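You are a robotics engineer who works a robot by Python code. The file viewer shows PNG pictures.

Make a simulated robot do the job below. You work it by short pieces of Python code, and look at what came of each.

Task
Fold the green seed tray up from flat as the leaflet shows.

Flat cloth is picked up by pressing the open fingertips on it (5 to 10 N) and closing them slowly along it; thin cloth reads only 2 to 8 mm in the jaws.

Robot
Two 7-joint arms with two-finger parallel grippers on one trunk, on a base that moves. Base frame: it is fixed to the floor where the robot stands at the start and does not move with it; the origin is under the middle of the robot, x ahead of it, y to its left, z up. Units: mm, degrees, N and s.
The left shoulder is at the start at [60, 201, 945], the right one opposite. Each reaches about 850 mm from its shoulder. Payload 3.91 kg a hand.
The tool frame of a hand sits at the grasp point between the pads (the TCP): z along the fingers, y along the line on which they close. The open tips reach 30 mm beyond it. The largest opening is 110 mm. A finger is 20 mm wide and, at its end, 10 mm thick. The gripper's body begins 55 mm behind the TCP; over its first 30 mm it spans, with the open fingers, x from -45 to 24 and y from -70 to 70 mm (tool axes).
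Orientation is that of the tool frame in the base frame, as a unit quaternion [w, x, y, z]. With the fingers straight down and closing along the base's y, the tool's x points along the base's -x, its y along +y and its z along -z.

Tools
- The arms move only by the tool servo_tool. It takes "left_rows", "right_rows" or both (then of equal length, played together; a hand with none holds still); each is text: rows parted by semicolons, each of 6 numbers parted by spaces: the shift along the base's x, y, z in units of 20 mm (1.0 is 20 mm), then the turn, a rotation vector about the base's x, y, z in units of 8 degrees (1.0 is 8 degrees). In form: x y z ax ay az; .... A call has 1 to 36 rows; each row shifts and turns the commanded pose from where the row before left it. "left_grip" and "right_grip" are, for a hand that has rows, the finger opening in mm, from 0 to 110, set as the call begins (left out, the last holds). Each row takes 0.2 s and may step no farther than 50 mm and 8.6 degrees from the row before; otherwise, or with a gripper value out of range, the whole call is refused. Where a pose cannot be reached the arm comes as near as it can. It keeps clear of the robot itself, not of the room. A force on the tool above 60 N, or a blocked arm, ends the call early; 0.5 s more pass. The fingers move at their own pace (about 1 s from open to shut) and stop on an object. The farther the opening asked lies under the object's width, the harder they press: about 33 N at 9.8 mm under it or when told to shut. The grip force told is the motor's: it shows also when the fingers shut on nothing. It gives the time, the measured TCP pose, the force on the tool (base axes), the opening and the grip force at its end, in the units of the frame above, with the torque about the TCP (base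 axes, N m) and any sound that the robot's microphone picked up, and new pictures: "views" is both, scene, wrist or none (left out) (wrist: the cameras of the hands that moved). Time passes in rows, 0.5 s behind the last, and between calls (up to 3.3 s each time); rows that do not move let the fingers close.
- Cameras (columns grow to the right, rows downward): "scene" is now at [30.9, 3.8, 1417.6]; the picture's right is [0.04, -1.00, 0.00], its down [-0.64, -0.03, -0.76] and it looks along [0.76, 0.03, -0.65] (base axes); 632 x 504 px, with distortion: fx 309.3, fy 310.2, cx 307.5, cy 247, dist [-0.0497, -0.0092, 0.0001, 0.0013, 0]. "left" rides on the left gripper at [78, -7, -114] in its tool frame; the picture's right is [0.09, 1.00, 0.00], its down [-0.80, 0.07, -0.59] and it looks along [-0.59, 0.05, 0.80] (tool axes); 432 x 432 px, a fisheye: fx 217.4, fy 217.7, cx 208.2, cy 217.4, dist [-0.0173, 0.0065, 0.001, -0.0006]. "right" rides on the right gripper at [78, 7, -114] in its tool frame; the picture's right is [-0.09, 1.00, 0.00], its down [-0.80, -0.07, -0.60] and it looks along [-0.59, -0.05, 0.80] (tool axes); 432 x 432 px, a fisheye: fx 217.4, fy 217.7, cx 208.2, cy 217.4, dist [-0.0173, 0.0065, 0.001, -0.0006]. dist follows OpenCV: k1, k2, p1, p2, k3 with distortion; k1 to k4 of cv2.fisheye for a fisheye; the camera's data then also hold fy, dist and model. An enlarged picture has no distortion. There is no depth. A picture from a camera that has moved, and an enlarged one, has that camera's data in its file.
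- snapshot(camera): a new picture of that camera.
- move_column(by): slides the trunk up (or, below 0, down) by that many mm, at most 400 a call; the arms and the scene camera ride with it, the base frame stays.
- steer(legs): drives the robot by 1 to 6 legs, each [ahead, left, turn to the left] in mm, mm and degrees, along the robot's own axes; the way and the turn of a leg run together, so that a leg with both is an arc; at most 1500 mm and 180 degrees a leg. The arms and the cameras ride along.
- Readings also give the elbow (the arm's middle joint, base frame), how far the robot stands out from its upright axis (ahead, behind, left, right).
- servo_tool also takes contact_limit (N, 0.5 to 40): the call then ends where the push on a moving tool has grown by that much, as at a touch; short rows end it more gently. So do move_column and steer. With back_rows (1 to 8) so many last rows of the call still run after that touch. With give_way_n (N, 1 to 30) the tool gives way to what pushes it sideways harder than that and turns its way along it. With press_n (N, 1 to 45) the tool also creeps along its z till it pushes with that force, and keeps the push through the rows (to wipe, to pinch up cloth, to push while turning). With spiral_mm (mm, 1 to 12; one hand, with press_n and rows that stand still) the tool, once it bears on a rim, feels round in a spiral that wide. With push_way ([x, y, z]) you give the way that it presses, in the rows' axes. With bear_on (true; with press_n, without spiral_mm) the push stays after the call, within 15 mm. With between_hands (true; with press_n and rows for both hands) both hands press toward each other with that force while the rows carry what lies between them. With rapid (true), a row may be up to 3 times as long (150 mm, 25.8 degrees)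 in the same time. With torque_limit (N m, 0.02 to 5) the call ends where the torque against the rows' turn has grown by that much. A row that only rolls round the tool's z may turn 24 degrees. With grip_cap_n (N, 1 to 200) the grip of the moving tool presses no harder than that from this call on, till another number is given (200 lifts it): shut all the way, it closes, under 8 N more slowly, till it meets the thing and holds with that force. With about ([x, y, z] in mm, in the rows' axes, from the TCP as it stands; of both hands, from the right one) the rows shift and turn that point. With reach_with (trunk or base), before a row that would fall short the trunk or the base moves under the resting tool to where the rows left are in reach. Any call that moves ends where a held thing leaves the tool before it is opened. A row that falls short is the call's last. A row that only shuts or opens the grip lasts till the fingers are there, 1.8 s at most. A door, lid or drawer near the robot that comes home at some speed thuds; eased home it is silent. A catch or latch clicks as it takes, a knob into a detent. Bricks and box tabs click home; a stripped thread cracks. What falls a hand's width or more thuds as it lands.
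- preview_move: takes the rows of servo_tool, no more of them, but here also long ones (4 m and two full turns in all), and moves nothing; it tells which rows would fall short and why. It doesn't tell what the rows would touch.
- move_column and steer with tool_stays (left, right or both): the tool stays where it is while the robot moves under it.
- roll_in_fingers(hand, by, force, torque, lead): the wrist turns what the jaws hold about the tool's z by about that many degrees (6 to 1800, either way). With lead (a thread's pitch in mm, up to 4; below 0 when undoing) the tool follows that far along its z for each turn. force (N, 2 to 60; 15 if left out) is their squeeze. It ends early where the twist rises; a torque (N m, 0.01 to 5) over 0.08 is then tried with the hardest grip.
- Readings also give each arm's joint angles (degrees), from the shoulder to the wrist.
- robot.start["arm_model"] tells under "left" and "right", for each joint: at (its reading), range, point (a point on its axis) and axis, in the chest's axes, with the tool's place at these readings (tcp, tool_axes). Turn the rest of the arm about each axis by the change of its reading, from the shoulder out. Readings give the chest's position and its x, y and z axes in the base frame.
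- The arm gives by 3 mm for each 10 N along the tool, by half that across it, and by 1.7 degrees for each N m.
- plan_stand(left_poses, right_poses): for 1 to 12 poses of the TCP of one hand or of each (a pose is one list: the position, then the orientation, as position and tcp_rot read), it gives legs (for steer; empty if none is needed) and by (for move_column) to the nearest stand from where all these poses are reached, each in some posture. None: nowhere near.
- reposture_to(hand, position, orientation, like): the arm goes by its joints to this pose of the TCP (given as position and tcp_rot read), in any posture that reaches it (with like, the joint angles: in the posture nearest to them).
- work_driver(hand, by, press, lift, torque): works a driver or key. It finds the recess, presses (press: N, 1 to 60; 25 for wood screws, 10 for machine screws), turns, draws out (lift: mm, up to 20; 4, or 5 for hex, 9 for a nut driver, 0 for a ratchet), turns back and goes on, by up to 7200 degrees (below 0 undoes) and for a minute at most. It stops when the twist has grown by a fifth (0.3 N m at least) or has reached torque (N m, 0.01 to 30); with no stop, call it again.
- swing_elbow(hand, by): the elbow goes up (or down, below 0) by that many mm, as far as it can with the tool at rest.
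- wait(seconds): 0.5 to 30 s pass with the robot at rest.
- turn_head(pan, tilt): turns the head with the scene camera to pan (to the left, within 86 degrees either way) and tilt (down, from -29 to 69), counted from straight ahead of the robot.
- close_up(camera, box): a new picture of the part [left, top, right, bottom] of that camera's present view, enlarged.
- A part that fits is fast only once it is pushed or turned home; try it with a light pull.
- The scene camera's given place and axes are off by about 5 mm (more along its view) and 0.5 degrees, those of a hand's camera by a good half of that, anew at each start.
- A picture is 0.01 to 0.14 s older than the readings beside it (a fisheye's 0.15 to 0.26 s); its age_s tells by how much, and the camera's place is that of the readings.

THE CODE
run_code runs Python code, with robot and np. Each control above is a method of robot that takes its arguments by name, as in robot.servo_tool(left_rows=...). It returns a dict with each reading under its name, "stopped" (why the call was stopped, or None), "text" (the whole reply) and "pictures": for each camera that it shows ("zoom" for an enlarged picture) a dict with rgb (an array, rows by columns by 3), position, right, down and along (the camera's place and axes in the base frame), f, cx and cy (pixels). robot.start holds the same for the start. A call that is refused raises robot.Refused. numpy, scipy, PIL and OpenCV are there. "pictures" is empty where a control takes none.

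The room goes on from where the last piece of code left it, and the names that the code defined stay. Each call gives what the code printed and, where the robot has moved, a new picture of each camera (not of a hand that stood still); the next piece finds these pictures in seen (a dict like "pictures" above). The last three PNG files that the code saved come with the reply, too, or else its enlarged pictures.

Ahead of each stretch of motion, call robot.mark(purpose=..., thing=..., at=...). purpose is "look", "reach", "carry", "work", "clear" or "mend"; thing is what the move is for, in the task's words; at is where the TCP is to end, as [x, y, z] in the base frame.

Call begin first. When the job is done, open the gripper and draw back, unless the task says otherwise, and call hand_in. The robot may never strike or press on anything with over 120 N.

Request:
begin()

```text
The code runs in /workdir/runs/start0.
time: 0.0
left_position: [397.9, 195.8, 1189.0]
left_tcp_rot: [0.0, 0.0, 1.0, -0.001]
left_ft_force: [0.4, -0.6, 0.1]
left_ft_torque: [0.03, -0.01, -0.02]
left_gripper_width: 109.9
left_gripper_force: 0.0
left_joint angles: [-21.9, 16.4, 2.2, 57.5, -20.3, 114.1, 17.1]
left_elbow: [149.5, 279.2, 1262.2]
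right_position: [400.5, -188.6, 1193.0]
right_tcp_rot: [0.001, 0.001, 1.0, 0.001]
right_ft_force: [-0.4, -0.1, 0.5]
right_ft_torque: [-0.01, -0.03, 0.01]
right_gripper_width: 110.1
right_gripper_force: 0.1
right_joint angles: [-24.1, 17.4, -0.1, 56.1, -19.7, 114.5, 17.3]
right_elbow: [150.2, -271.1, 1265.0]
trunk travel left (down, up): [-389.0, 201.0]
robot x, y, heading: [-0.1, 2.2, -0.1]
stands out: [448.0, 292.0, 352.0, 346.0]
chest position: [-16.7, 1.0, 948.5]
chest axes: [[0.9998, 0.0, 0.0183], [0.0, 1.0, 0.0], [-0.0183, 0.0, 0.9998]]
head pan, tilt: [2.5, 41.3]
at 0 s; pictures: scene, right, left
```

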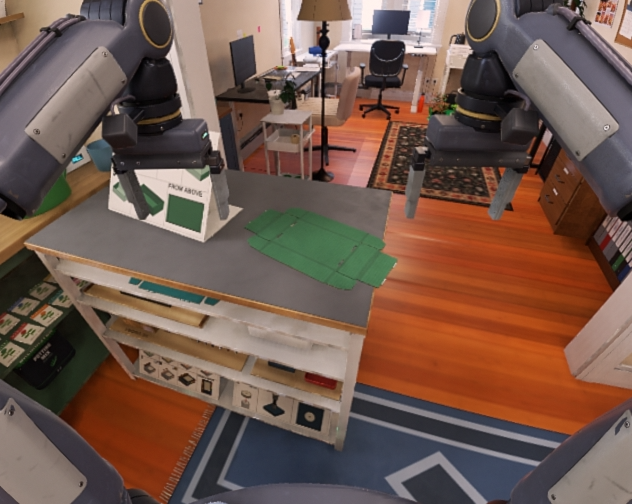

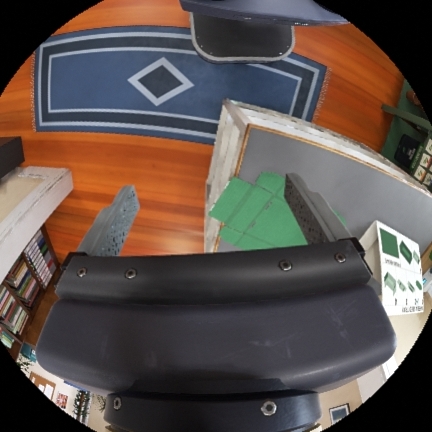

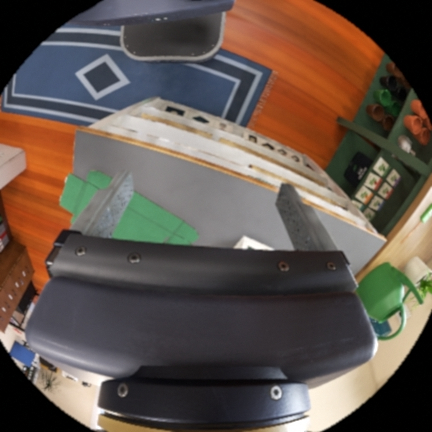

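```python
from PIL import Image
import cv2, json
print(robot.start.keys())
print({k:v for k,v in robot.start.items() if k not in('pictures','text')})
def save(p,name):
    Image.fromarray(p['rgb']).save(name)
r=robot.close_up(camera='scene',box=[230,180,410,310]); z1=r['pictures']['zoom']; save(z1,'a.png'); print({k:v for k,v in z1.items() if k!='rgb'}, z1['rgb'].shape)
r=robot.close_up(camera='scene',box=[100,120,250,250]); z2=r['pictures']['zoom']; save(z2,'b.png')
r=robot.close_up(camera='right',box=[345,210,432,320]); z3=r['pictures']['zoom']; save(z3,'c.png')
```

```text
dict_keys(['stopped', 'text', 'time', 'left_position', 'left_tcp_rot', 'left_ft_force', 'left_ft_torque', 'left_gripper_width', 'left_gripper_force', 'left_joint angles', 'left_elbow', 'right_position', 'right_tcp_rot', 'right_ft_force', 'right_ft_torque', 'right_gripper_width', 'right_gripper_force', 'right_joint angles', 'right_elbow', 'trunk travel left (down, up)', 'robot x, y, heading', 'stands out', 'chest position', 'chest axes', 'head pan, tilt', 'pictures', 'arm_model'])
{'stopped': None, 'time': 0.0, 'left_position': [397.9, 195.8, 1189.0], 'left_tcp_rot': [0.0, 0.0, 1.0, -0.001], 'left_ft_force': [0.4, -0.6, 0.1], 'left_ft_torque': [0.03, -0.01, -0.02], 'left_gripper_width': 109.9, 'left_gripper_force': 0.0, 'left_joint angles': [-21.9, 16.4, 2.2, 57.5, -20.3, 114.1, 17.1], 'left_elbow': [149.5, 279.2, 1262.2], 'right_position': [400.5, -188.6, 1193.0], 'right_tcp_rot': [0.001, 0.001, 1.0, 0.001], 'right_ft_force': [-0.4, -0.1, 0.5], 'right_ft_torque': [-0.01, -0.03, 0.01], 'right_gripper_width': 110.1, 'right_gripper_force': 0.1, 'right_joint angles': [-24.1, 17.4, -0.1, 56.1, -19.7, 114.5, 17.3], 'right_elbow': [150.2, -271.1, 1265.0], 'trunk travel left (down, up)': [-389.0, 201.0], 'robot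 x, y, heading': [-0.1, 2.2, -0.1], 'stands out': [448.0, 292.0, 352.0, 346.0], 'chest position': [-16.7, 1.0, 948.5], 'chest axes': [[0.9998, 0.0, 0.0183], [0.0, 1.0, 0.0], [-0.0183, 0.0, 0.9998]], 'head pan, tilt': [2.5, 41.3], 'arm_model': {'left': {'at': [-21.9, 16.42, 2.17, 57.5, -20.31, 114.08, 17.15], 'range': [[-129.0, 129.0], [-84.0, 118.0], [-147.0, 147.0], [2.0, 152.0], [-164.0, 164.0], [-115.0, 115.0], [-172.0, 172.0]], 'point': [[74.5, 146.2, -155.2], [77.2, 201.4, -4.0], [105.6, 224.7, 90.5], [171.7, 279.1, 311.1], [260.1, 252.2, 348.7], [448.1, 195.0, 428.7], [445.7, 195.1, 358.8]], 'axis': [[0.0172, 0.3429, 0.9392], [0.3672, 0.8716, -0.3249], [-0.2794, -0.2298, -0.9323], [0.4004, 0.8546, -0.3307], [-0.8862, 0.2693, -0.3771], [0.2946, 0.9556, -0.0098], [0.0349, -0.0005, 0.9994]], 'slides': [False, False, False, False, False, False, False], 'tcp': [441.0, 195.1, 223.9], 'tool_axes': [[-0.9994, -0.0001, 0.0349], [-0.0001, 1.0, 0.0005], [-0.0349, 0.0005, -0.9994]]}, 'right': {'at': [-24.09, 17.42, -0.08, 56.1, -19.67, 114.47, 17.3], 'range': [[-129.0, 129.0], [-84.0, 118.0], [-147.0, 147.0], [2.0, 152.0], [-164.0, 164.0], [-115.0, 115.0], [-172.0, 172.0]], 'point': [[74.5, -146.2, -155.2], [77.2, -201.4, -4.0], [106.7, -223.0, 90.6], [175.4, -273.2, 311.3], [263.5, -246.3, 349.7], [450.8, -189.2, 431.3], [448.5, -189.2, 361.3]], 'axis': [[-0.0172, 0.3429, -0.9392], [-0.4025, 0.8575, 0.3205], [0.2903, -0.2124, 0.9331], [-0.4013, 0.8581, 0.3202], [0.883, 0.2695, 0.3844], [-0.2959, 0.9552, 0.0101], [-0.0341, 0.0, -0.9994]], 'slides': [False, False, False, False, False, False, False], 'tcp': [443.9, -189.2, 226.4], 'tool_axes': [[-0.9994, 0.0014, 0.0341], [0.0014, 1.0, 0.0], [-0.0341, 0.0, -0.9994]]}}}
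{'position': array([  30.9,    3.8, 1417.6]), 'right': array([ 4.40e-02, -9.99e-01,  8.00e-04]), 'down': array([-0.6449, -0.029 , -0.7637]), 'along': array([ 0.763 ,  0.0331, -0.6456]), 'f': 1079.3, 'cx': 272.0, 'cy': 259.2, 'age_s': 0.029} (504, 632, 3)
at 0 s; pictures: a.png, b.png, c.png
```

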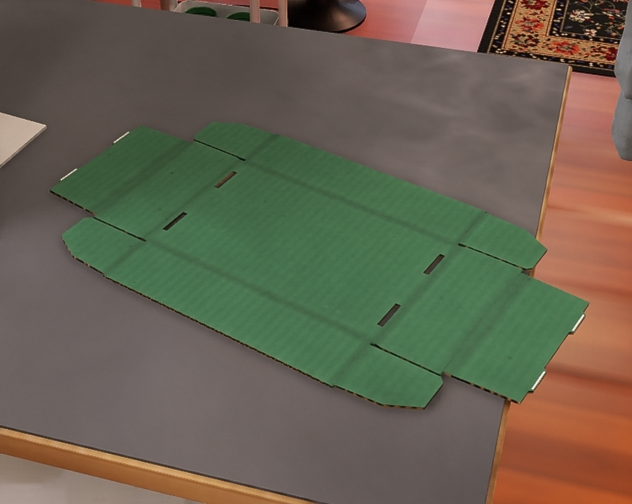

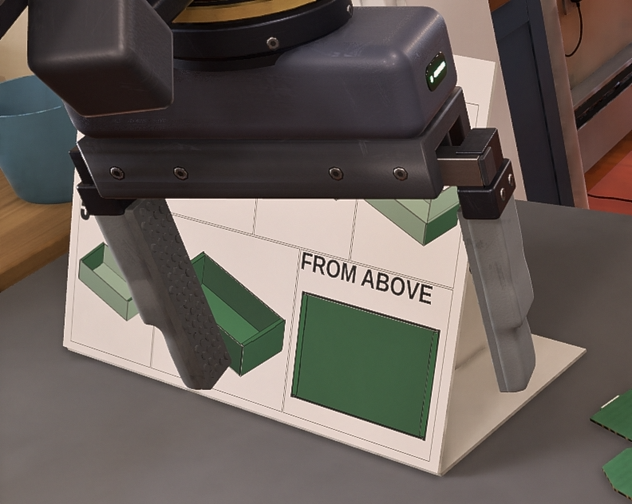

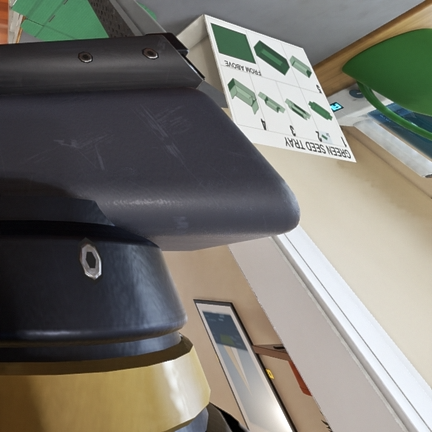

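```python
r=robot.close_up(camera='right',box=[372,218,428,314]); z3=r['pictures']['zoom']; print({k:v for k,v in z3.items() if k!='rgb'})
Image.fromarray(z3['rgb']).rotate(180).resize((1000,1000),Image.LANCZOS).save('a.png')
r=robot.close_up(camera='right',box=[380,262,424,306]); z4=r['pictures']['zoom']; print({k:v for k,v in z4.items() if k!='rgb'})
Image.fromarray(z4['rgb']).rotate(180).resize((1000,1000),Image.LANCZOS).save('b.png')
r=robot.close_up(camera='right',box=[380,225,424,269]); z4=r['pictures']['zoom']; print({k:v for k,v in z4.items() if k!='rgb'})
Image.fromarray(z4['rgb']).rotate(180).resize((1000,1000),Image.LANCZOS).save('c.png')
```

```text
{'position': array([ 323.6, -182.7, 1305.1]), 'right': array([ 8.91e-02,  9.96e-01, -8.00e-04]), 'down': array([ 0.7995, -0.0711,  0.5965]), 'along': array([ 0.594 , -0.0537, -0.8026]), 'f': 466.9, 'cx': -443.4, 'cy': 22.9, 'age_s': 0.187}
{'position': array([ 323.6, -182.7, 1305.1]), 'right': array([ 8.91e-02,  9.96e-01, -8.00e-04]), 'down': array([ 0.7995, -0.0711,  0.5965]), 'along': array([ 0.594 , -0.0537, -0.8026]), 'f': 611.9, 'cx': -639.3, 'cy': -86.8, 'age_s': 0.187}
{'position': array([ 323.6, -182.7, 1305.1]), 'right': array([ 8.91e-02,  9.96e-01, -8.00e-04]), 'down': array([ 0.7995, -0.0711,  0.5965]), 'along': array([ 0.594 , -0.0537, -0.8026]), 'f': 717.8, 'cx': -734.9, 'cy': 60.4, 'age_s': 0.187}
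at 0 s; pictures: a.png, b.png, c.png
```

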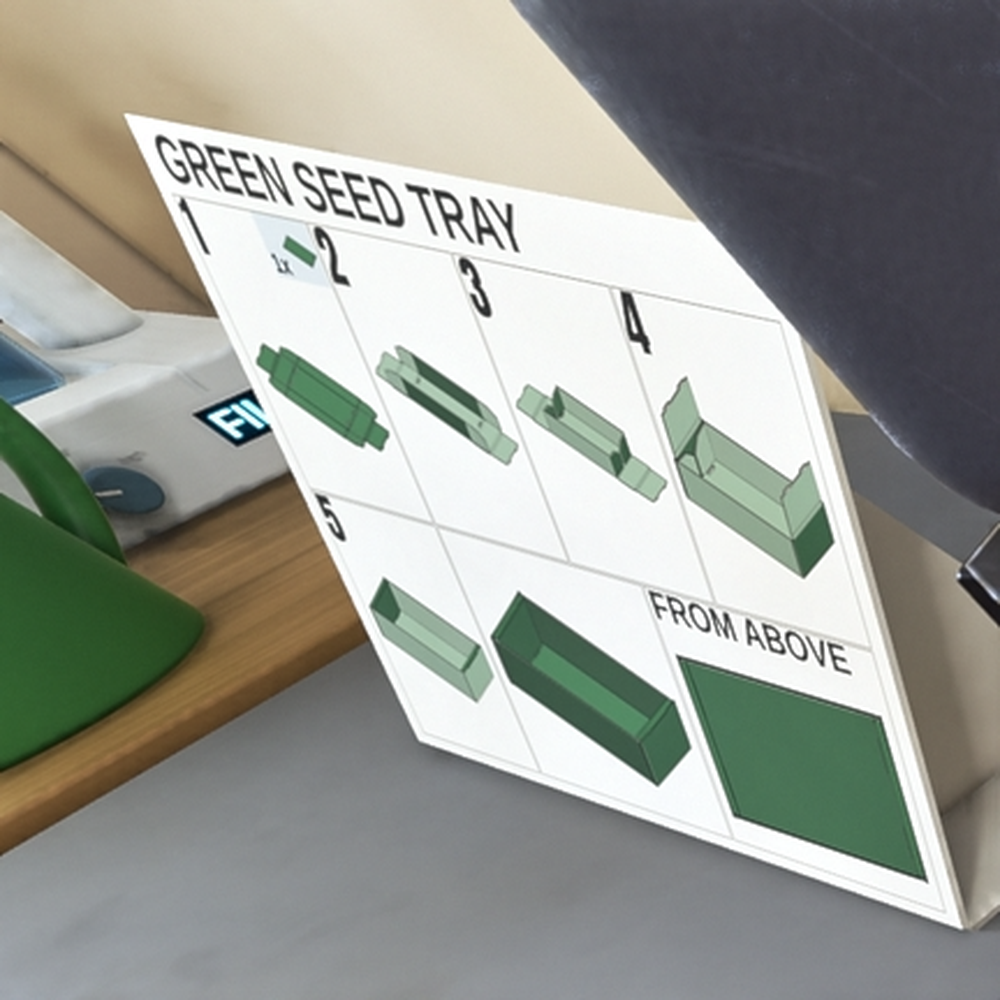

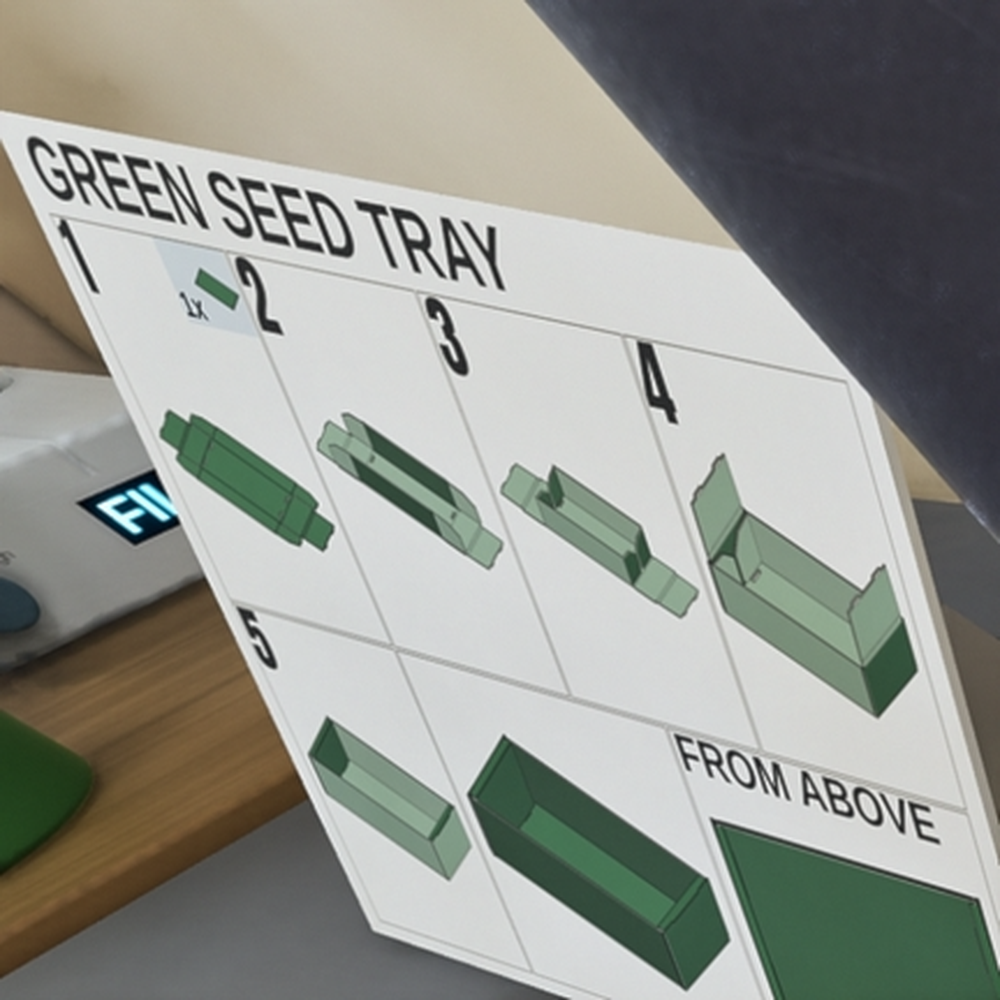

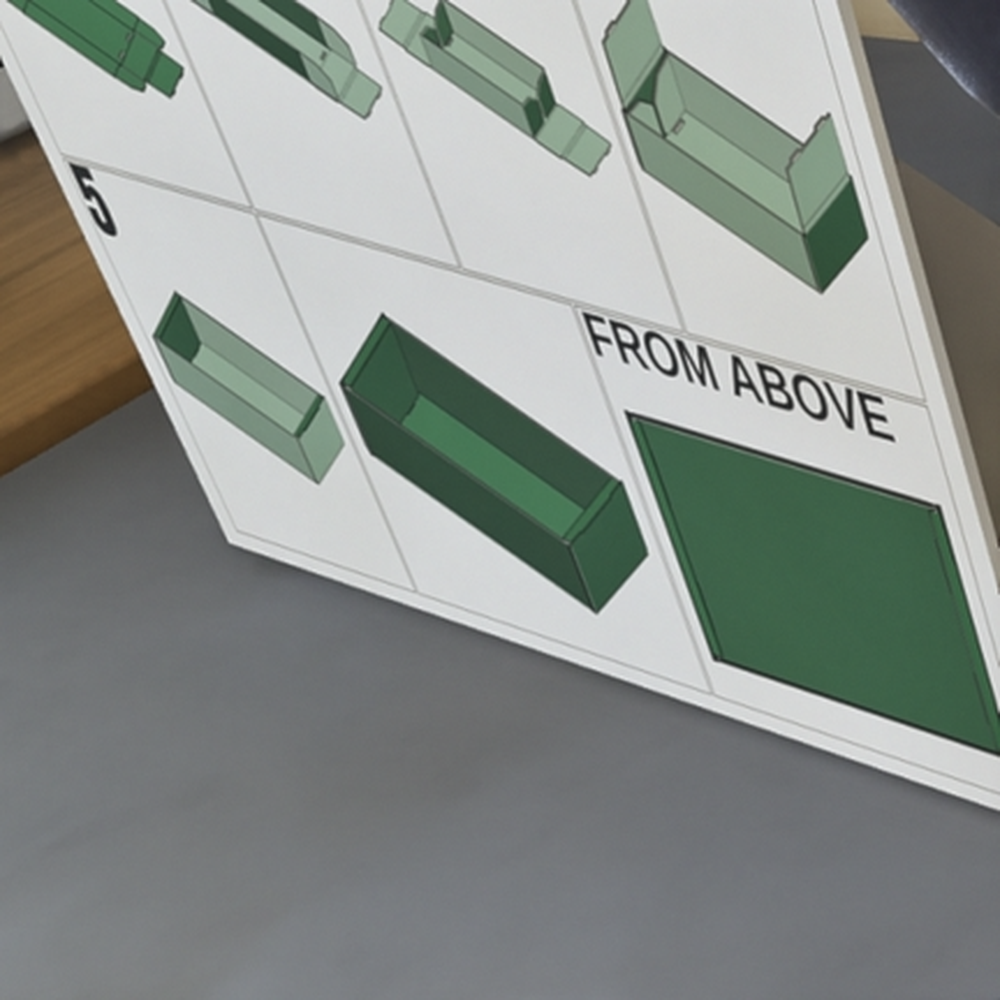

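```python
def zoom(cam,box,name=None,scale=None):
    p=robot.close_up(camera=cam,box=box)['pictures']['zoom']
    if name:
        im=Image.fromarray(p['rgb'])
        if scale: im=im.resize((int(im.width*scale),int(im.height*scale)),Image.LANCZOS)
        im.save(name)
    return p
zr=zoom('right',[200,150,310,260],'a.png',2)
zl=zoom('left',[55,135,205,285],'b.png',2)
zs=zoom('scene',[315,220,405,292],'c.png',2)
for z in (zr,zl,zs): print({k:v for k,v in z.items() if k!='rgb'})
```

```text
{'position': array([ 323.6, -182.7, 1305.1]), 'right': array([ 8.91e-02,  9.96e-01, -8.00e-04]), 'down': array([ 0.7995, -0.0711,  0.5965]), 'along': array([ 0.594 , -0.0537, -0.8026]), 'f': 762.1, 'cx': 29.7, 'cy': 266.5, 'age_s': 0.187}
{'position': array([ 320.8,  190. , 1303. ]), 'right': array([-0.0901,  0.9959,  0.0015]), 'down': array([0.7997, 0.0714, 0.5962]), 'along': array([ 0.5936,  0.055 , -0.8029]), 'f': 477.4, 'cx': 438.7, 'cy': 239.2, 'age_s': 0.181}
{'position': array([  30.9,    3.8, 1417.6]), 'right': array([ 4.40e-02, -9.99e-01,  8.00e-04]), 'down': array([-0.6449, -0.029 , -0.7637]), 'along': array([ 0.763 ,  0.0331, -0.6456]), 'f': 2161.3, 'cx': -52.8, 'cy': 189.3, 'age_s': 0.029}
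at 0 s; pictures: a.png, b.png, c.png
```

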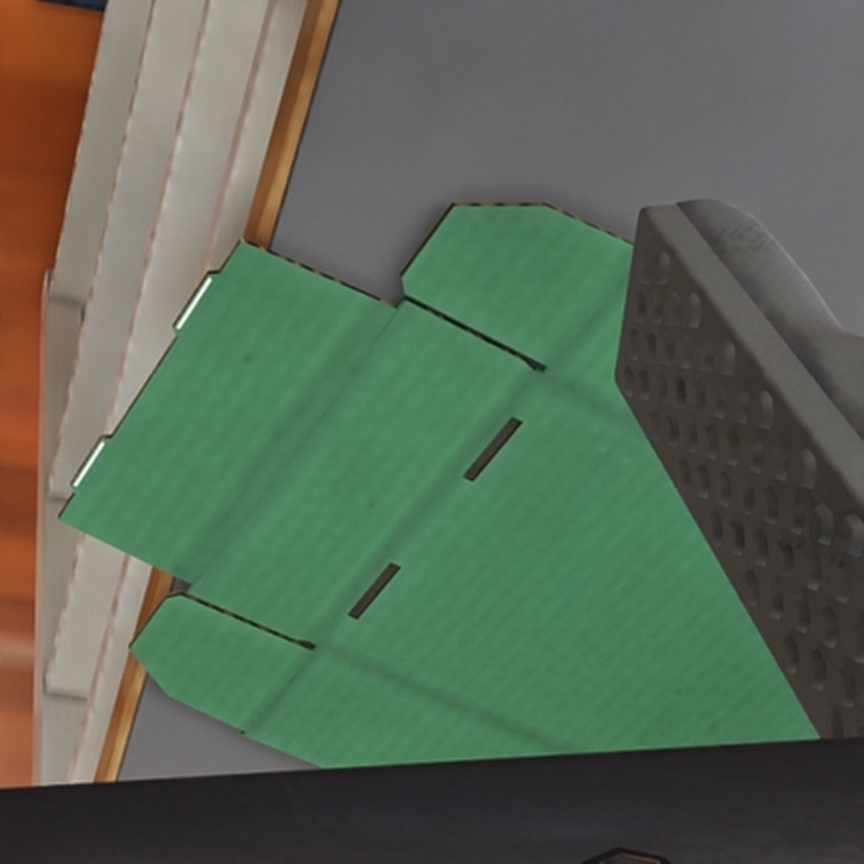

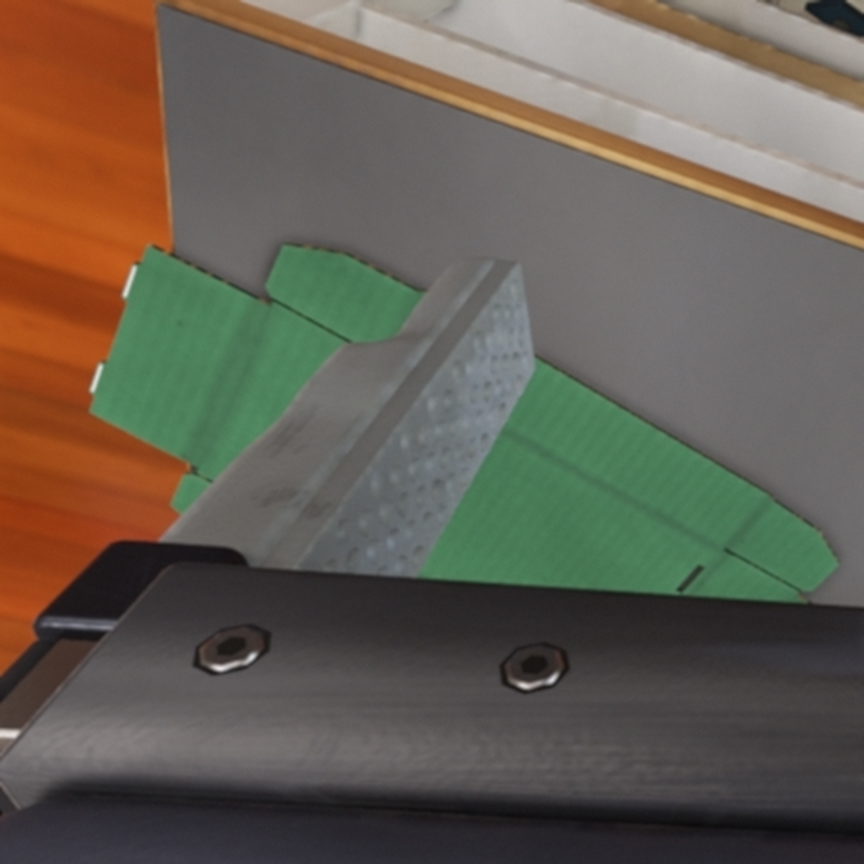

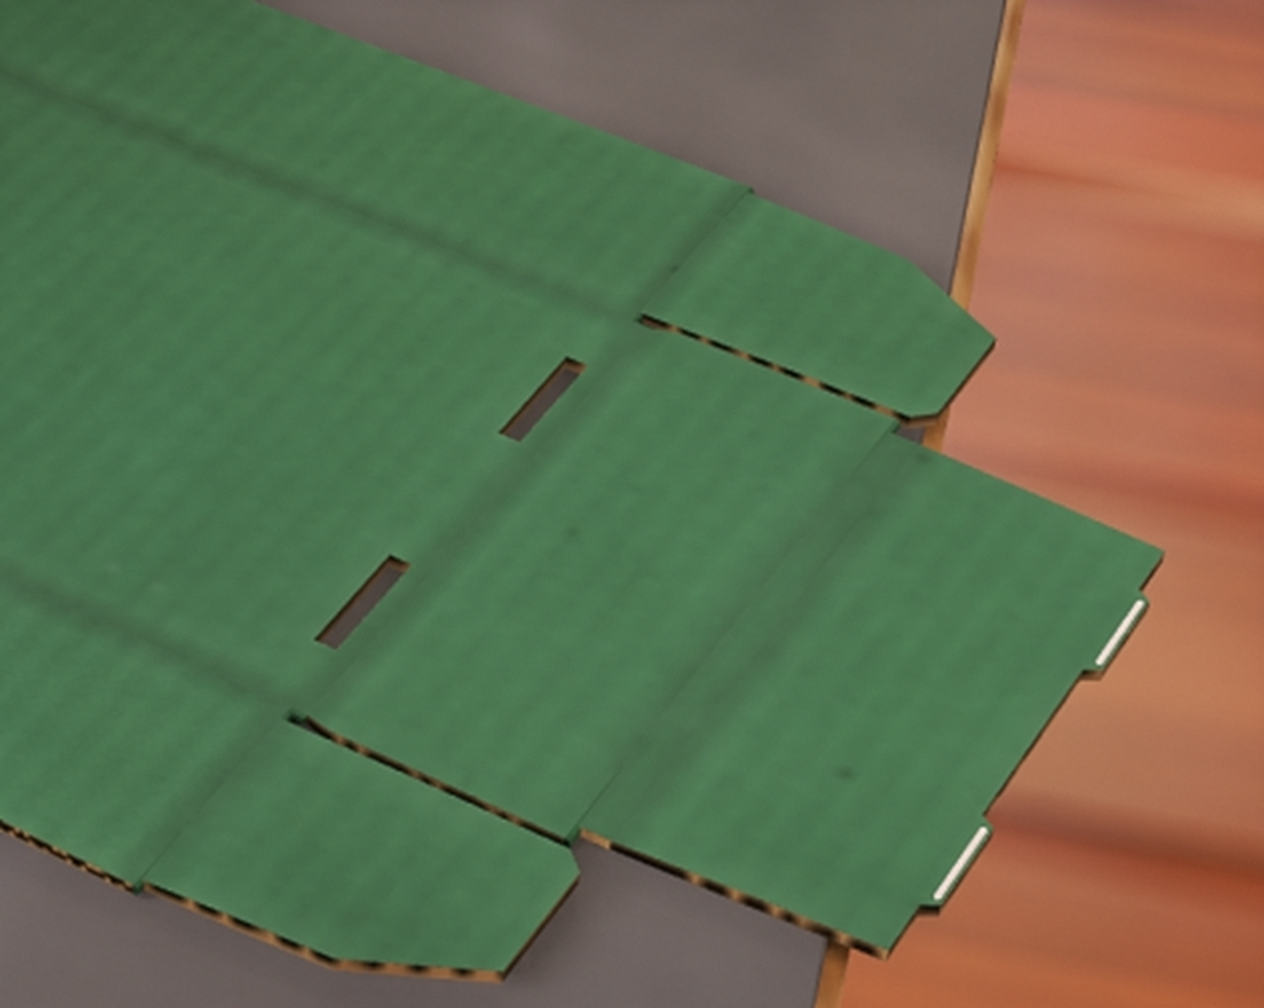

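```python
def ray(p,u,v):
    d=p['along']+p['right']*(u-p['cx'])/p['f']+p['down']*(v-p['cy'])/p['f']
    return np.array(p['position'],float), d/np.linalg.norm(d)
def tri(rays):
    A=np.zeros((3,3));b=np.zeros(3)
    for o,d in rays:
        M=np.eye(3)-np.outer(d,d);A+=M;b+=M@o
    x=np.linalg.solve(A,b)
    return x,[float(np.linalg.norm(np.cross(x-o,d))) for o,d in rays]
def onz(p,u,v,z):
    o,d=ray(p,u,v);return o+d*(z-o[2])/d[2]
def proj(p,X):
    d=np.array(X,float)-p['position'];return np.array([p['cx']+p['f']*(d@p['right'])/(d@p['along']),p['cy']+p['f']*(d@p['down'])/(d@p['along'])])
np.set_printoptions(precision=1,suppress=True,linewidth=150)
h=lambda a:((a[0]+.5)/2-.5,(a[1]+.5)/2-.5)
pts={'flapN':((243,241),(149,245),(888,951)),'flapF':((59,516),(90,410),(1164,551)),'spot':((247,358),(180,322),(846,773)),'earN1':((453,206),(283,245),(503,972)),'earN2':((402,279),(266,286),(578,873)),'slot1':((516,418),None,(315,638)),'slot2':((349,615),None,(584,364)),'cornerF':((315,647),None,(640,318)),'earF':((130,647),(172,503),(995,342))}
for k,(a,b,c) in pts.items():
    rs=[ray(zr,*h(a)),ray(zs,*h(c))]
    s=f"{k} rs {tri(rs)}"
    if b: s+=f" rl {tri([rs[0],ray(zl,*h(b))])} all {tri(rs+[ray(zl,*h(b))])[0]}"
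    print(s)
```

```text
flapN rs (array([ 540.2, -144.5,  864.8]), [0.0012877975111684392, 0.0012877975110673553]) rl (array([ 538.4, -144.5,  864.1]), [1.927630955916581, 1.9276309559166747]) all [ 538.3 -144.2  865.4]
flapF rs (array([ 642.7, -210.7,  865.2]), [1.5159845344950014, 1.5159845344951421]) rl (array([ 640.1, -211.8,  863.3]), [2.123057886961227, 2.123057886961297]) all [ 639.3 -210.   866.6]
spot rs (array([ 584.3, -143.4,  862.8]), [0.48604304888841937, 0.48604304888853067]) rl (array([ 580.4, -144. ,  864.2]), [2.33599614807932, 2.335996148079058]) all [ 580.1 -143.1  865.9]
earN1 rs (array([535.6, -78.7, 861.5]), [0.13303747776035146, 0.13303747776027433]) rl (array([532.2, -79.5, 864.6]), [1.8003327526349702, 1.8003327526351383]) all [532.2 -79.  864.9]
earN2 rs (array([559.9, -93.4, 861. ]), [0.1586270291668234, 0.1586270291669986]) rl (array([555.7, -94.2, 864.6]), [2.2340283187436887, 2.2340283187435053]) all [555.6 -93.6 865. ]
slot1 rs (array([620.4, -50. , 857.2]), [1.0300986841030786, 1.0300986841030948])
slot2 rs (array([ 703.5, -106.2,  857.4]), [0.29253679129134685, 0.2925367912912639])
cornerF rs (array([ 718.9, -118.8,  857.2]), [0.39214250096629827, 0.3921425009661567])
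earF rs (array([ 711.6, -189.8,  858.9]), [0.9923086771520111, 0.9923086771518387]) rl (array([ 703.6, -190.3,  863.1]), [2.5699819259122196, 2.569981925911997]) all [ 702.8 -188.7  865.2]
at 0 s; pictures: none, as the robot has not moved
```

```python
def topview(p,z,c,ang,ext,res=2.0,grid=50):
    # image right = -v axis(left is +v), image up = +u axis ; u=(cos,sin)
    u=np.array([np.cos(np.radians(ang)),np.sin(np.radians(ang)),0]);v=np.array([-u[1],u[0],0])
    W=int(2*ext[1]*res);H=int(2*ext[0]*res)
    jj,ii=np.meshgrid(np.arange(W),np.arange(H))
    a=ext[0]-ii/res;b=ext[1]-jj/res
    X=np.array([c[0],c[1],z])+a[...,None]*u+b[...,None]*v
    d=X-p['position'];zz=d@p['along']
    mu=(p['cx']+p['f']*(d@p['right'])/zz).astype(np.float32);mv=(p['cy']+p['f']*(d@p['down'])/zz).astype(np.float32)
    im=cv2.remap(p['rgb'],mu,mv,cv2.INTER_CUBIC)
    if grid:
        for g in range(-1000,1000,grid):
            i=int((ext[0]-g)*res);j=int((ext[1]-g)*res)
            if 0<=i<H: cv2.line(im,(0,i),(12,i),(255,255,0),1);cv2.putText(im,str(g),(14,i+4),0,0.4,(255,255,0))
            if 0<=j<W: cv2.line(im,(j,0),(j,12),(255,255,0),1);cv2.putText(im,str(g),(j-10,24),0,0.4,(255,255,0))
    return im
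Z=858
for k,q in {'NR':(371,344),'FR':(459,244),'FL':(245,160),'NL':(145,240)}.items(): print(k,onz(z1,*q,Z))
zw=zoom('scene',[20,120,420,345])
Image.fromarray(topview(zw,855,(700,250),0,(450,600),1.0,100)).save('b.png')
P={k:onz(z1,*q,Z) for k,q in {'NR':(371,344),'FR':(459,244),'FL':(245,160),'NL':(145,240)}.items()}
c=sum(P.values())/4; d=(P['NL']+P['FL']-P['NR']-P['FR'])/2; ang=np.degrees(np.arctan2(d[1],d[0]))-90; print(c,np.linalg.norm(d),ang)
Image.fromarray(topview(z1,Z,c,ang,(170,280),2.5,20)).save('a.png')
zs2=zoom('scene',[240,195,330,267],'c.png',2)
```

```text
NR [599.1 -44.4 858. ]
FR [ 718.3 -119.3  858. ]
FL [829.5  62.9 858. ]
NL [711.9 137.6 858. ]
[714.7   9.2 858. ] 213.7896828090952 -31.59279559876908
at 0 s; pictures: b.png, a.png, c.png
```

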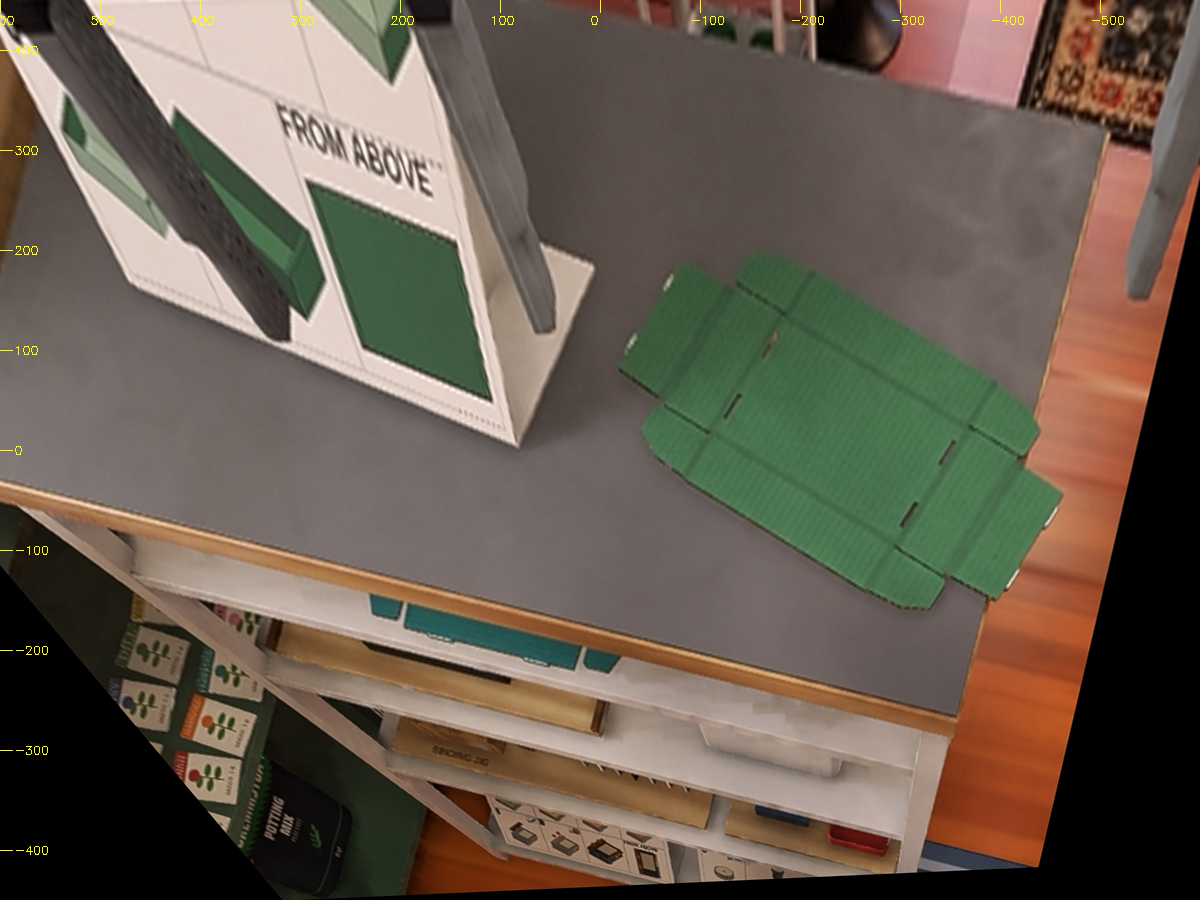

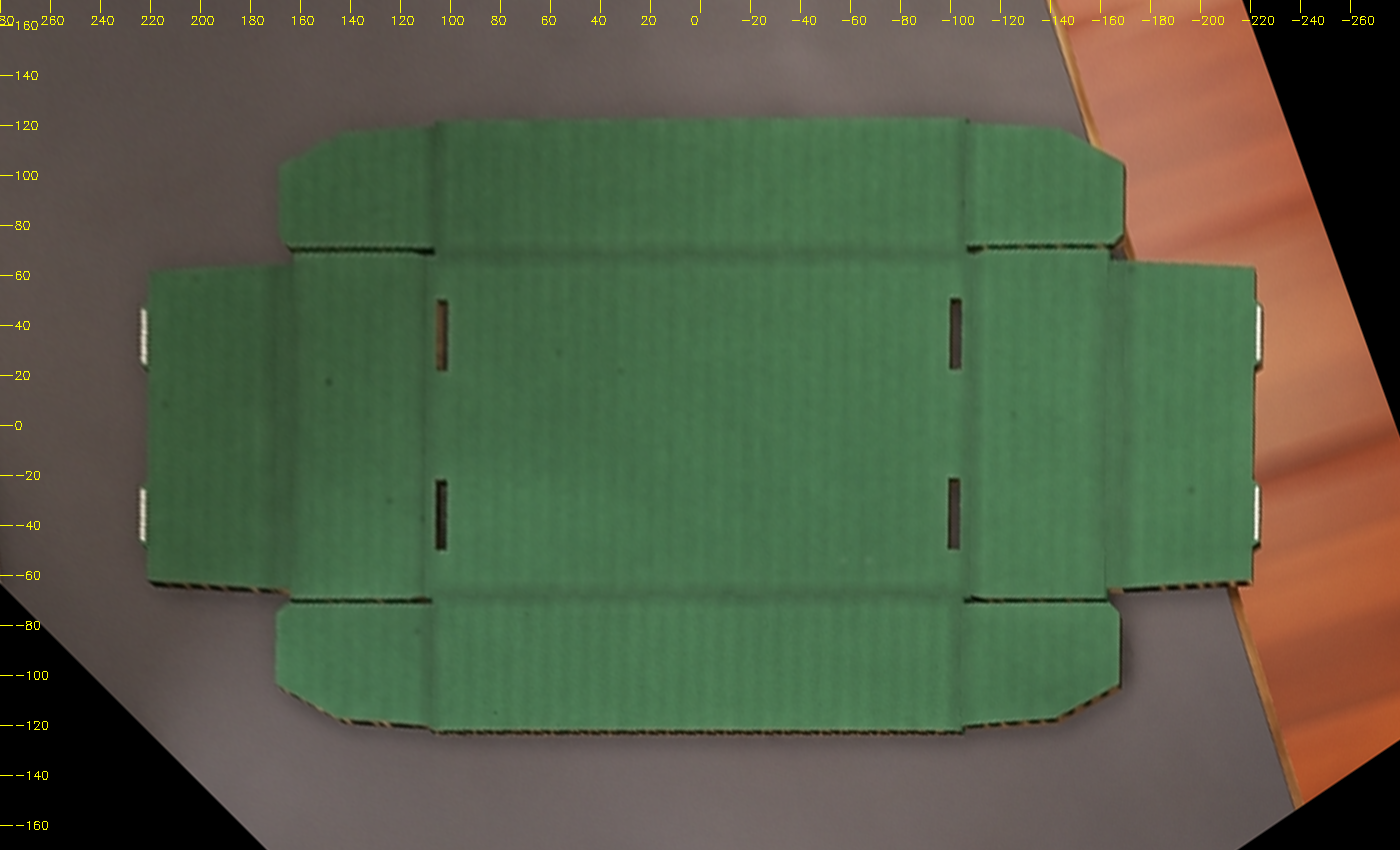

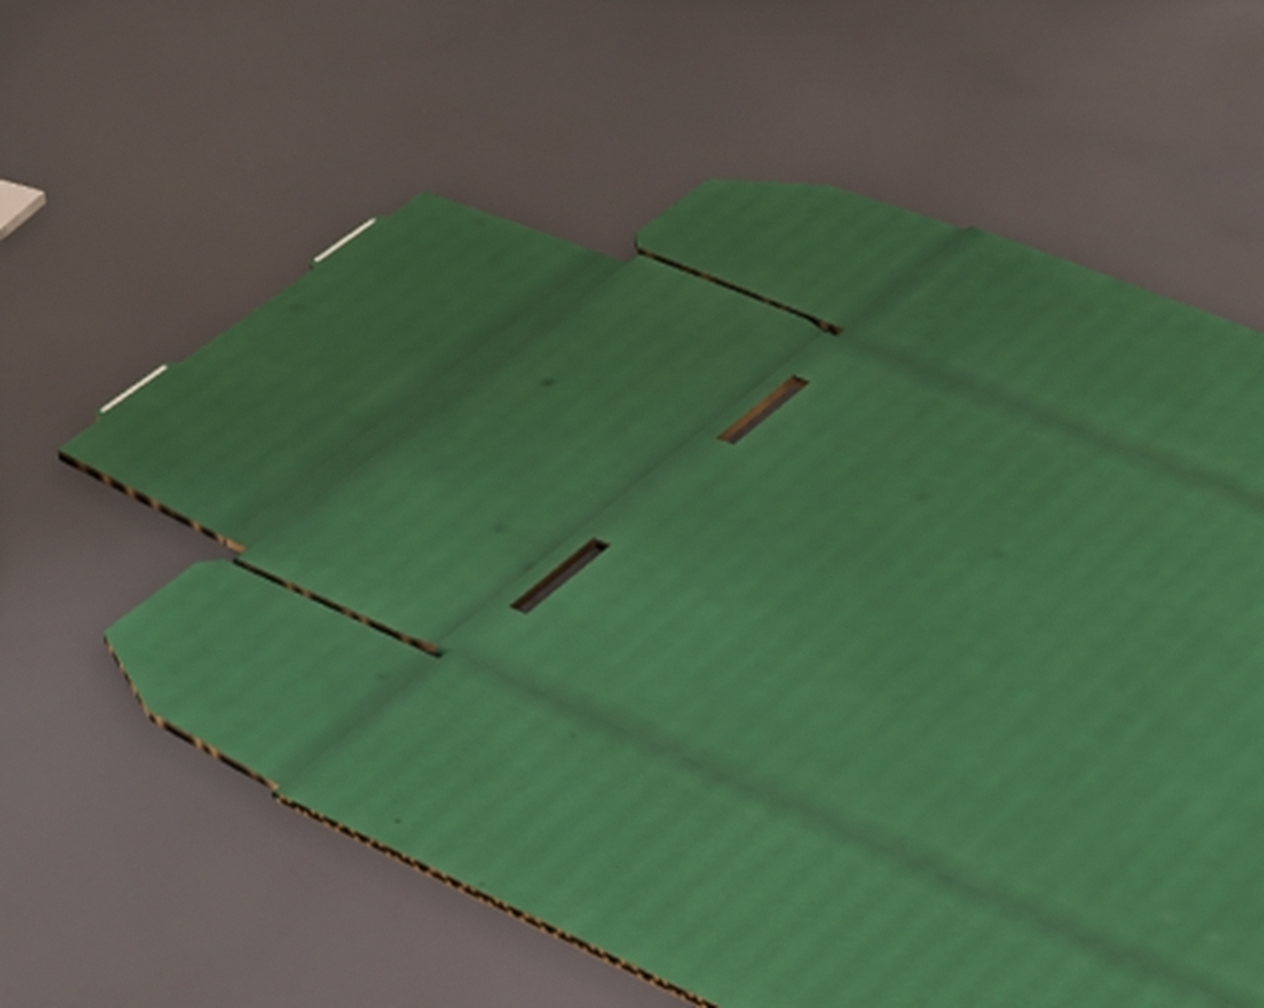

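```python
f1=zoom('scene',[385,150,455,225],'a.png',2)
f2=zoom('scene',[470,150,540,225],'b.png',2)
f3=zoom('right',[265,160,365,260],'c.png',2)
```

```text
at 0 s; pictures: a.png, b.png, c.png
```

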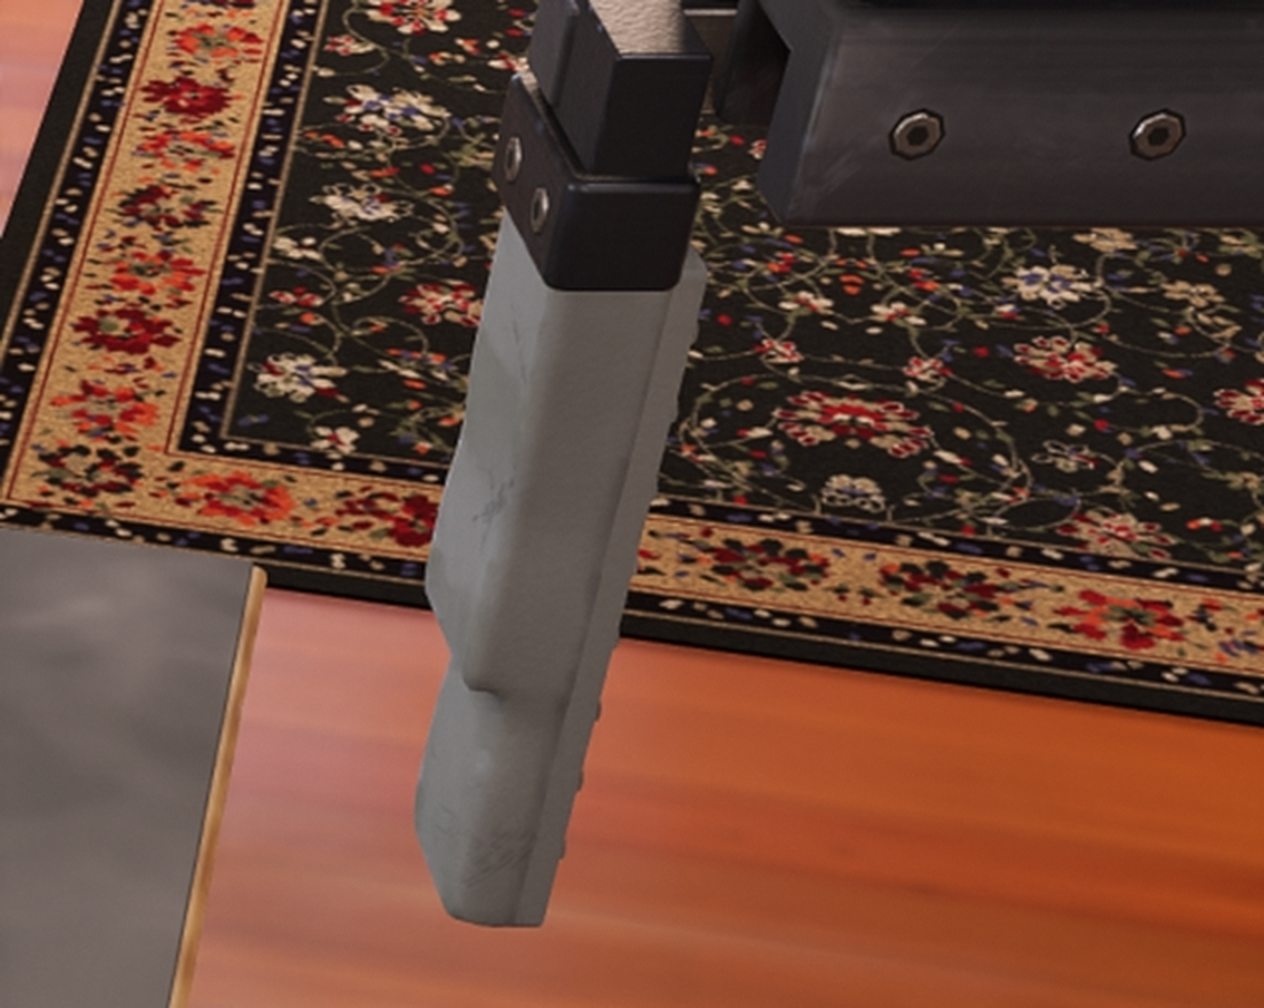

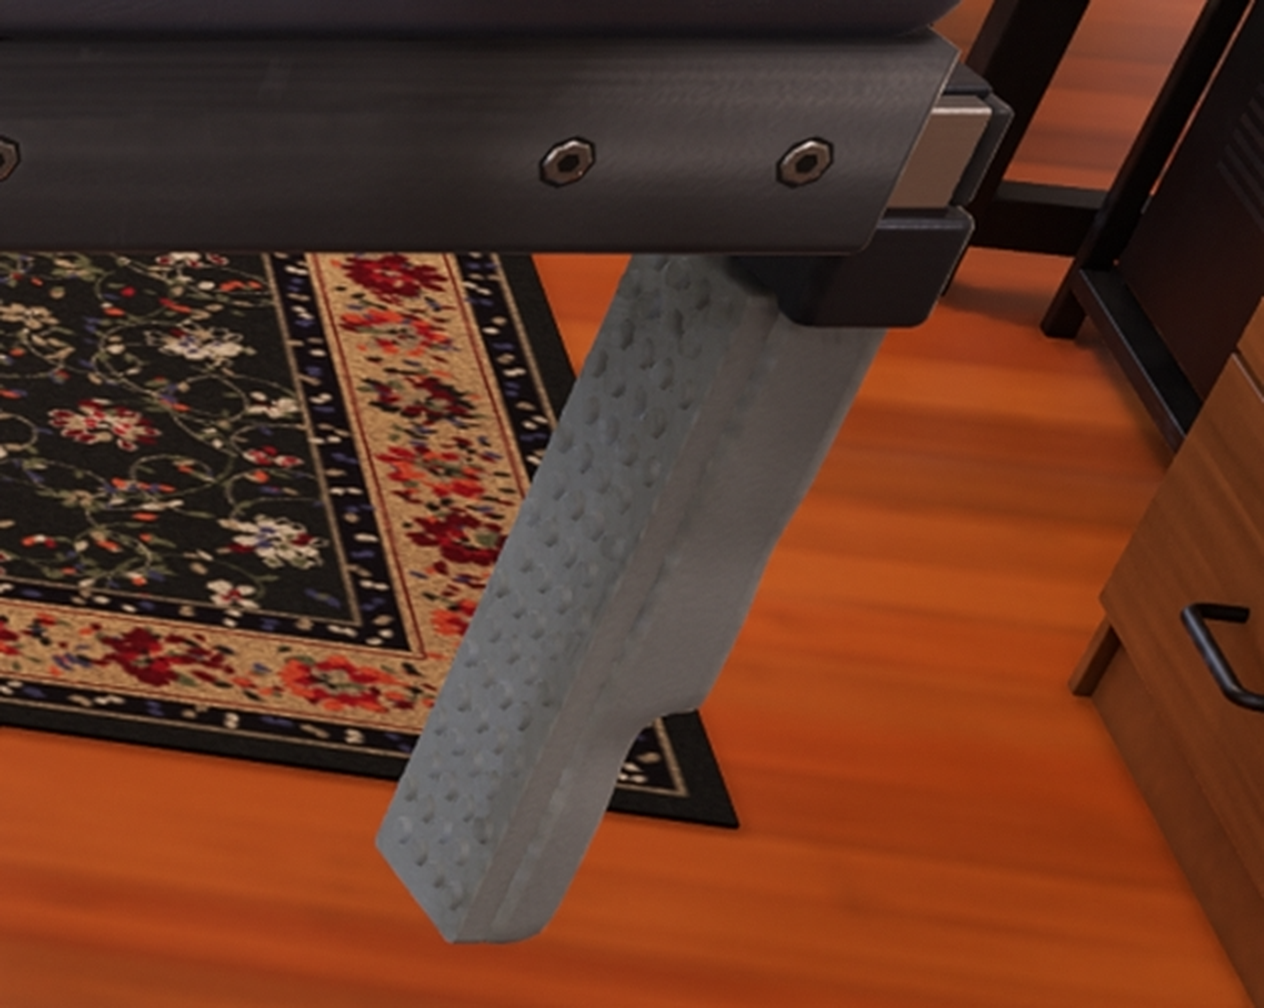

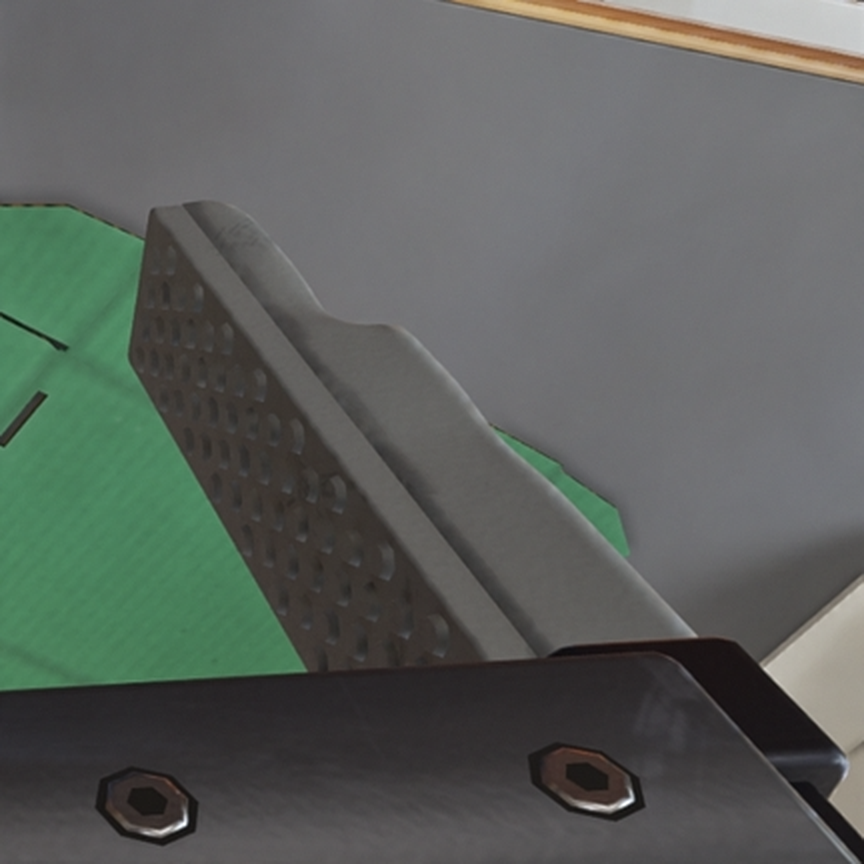

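```python
g1=zoom('scene',[395,20,575,230],'a.png',2)
g2=zoom('scene',[85,30,255,230],'b.png',2)
g3=zoom('scene',[270,255,400,345],'c.png',2)
```

```text
at 0 s; pictures: a.png, b.png, c.png
```

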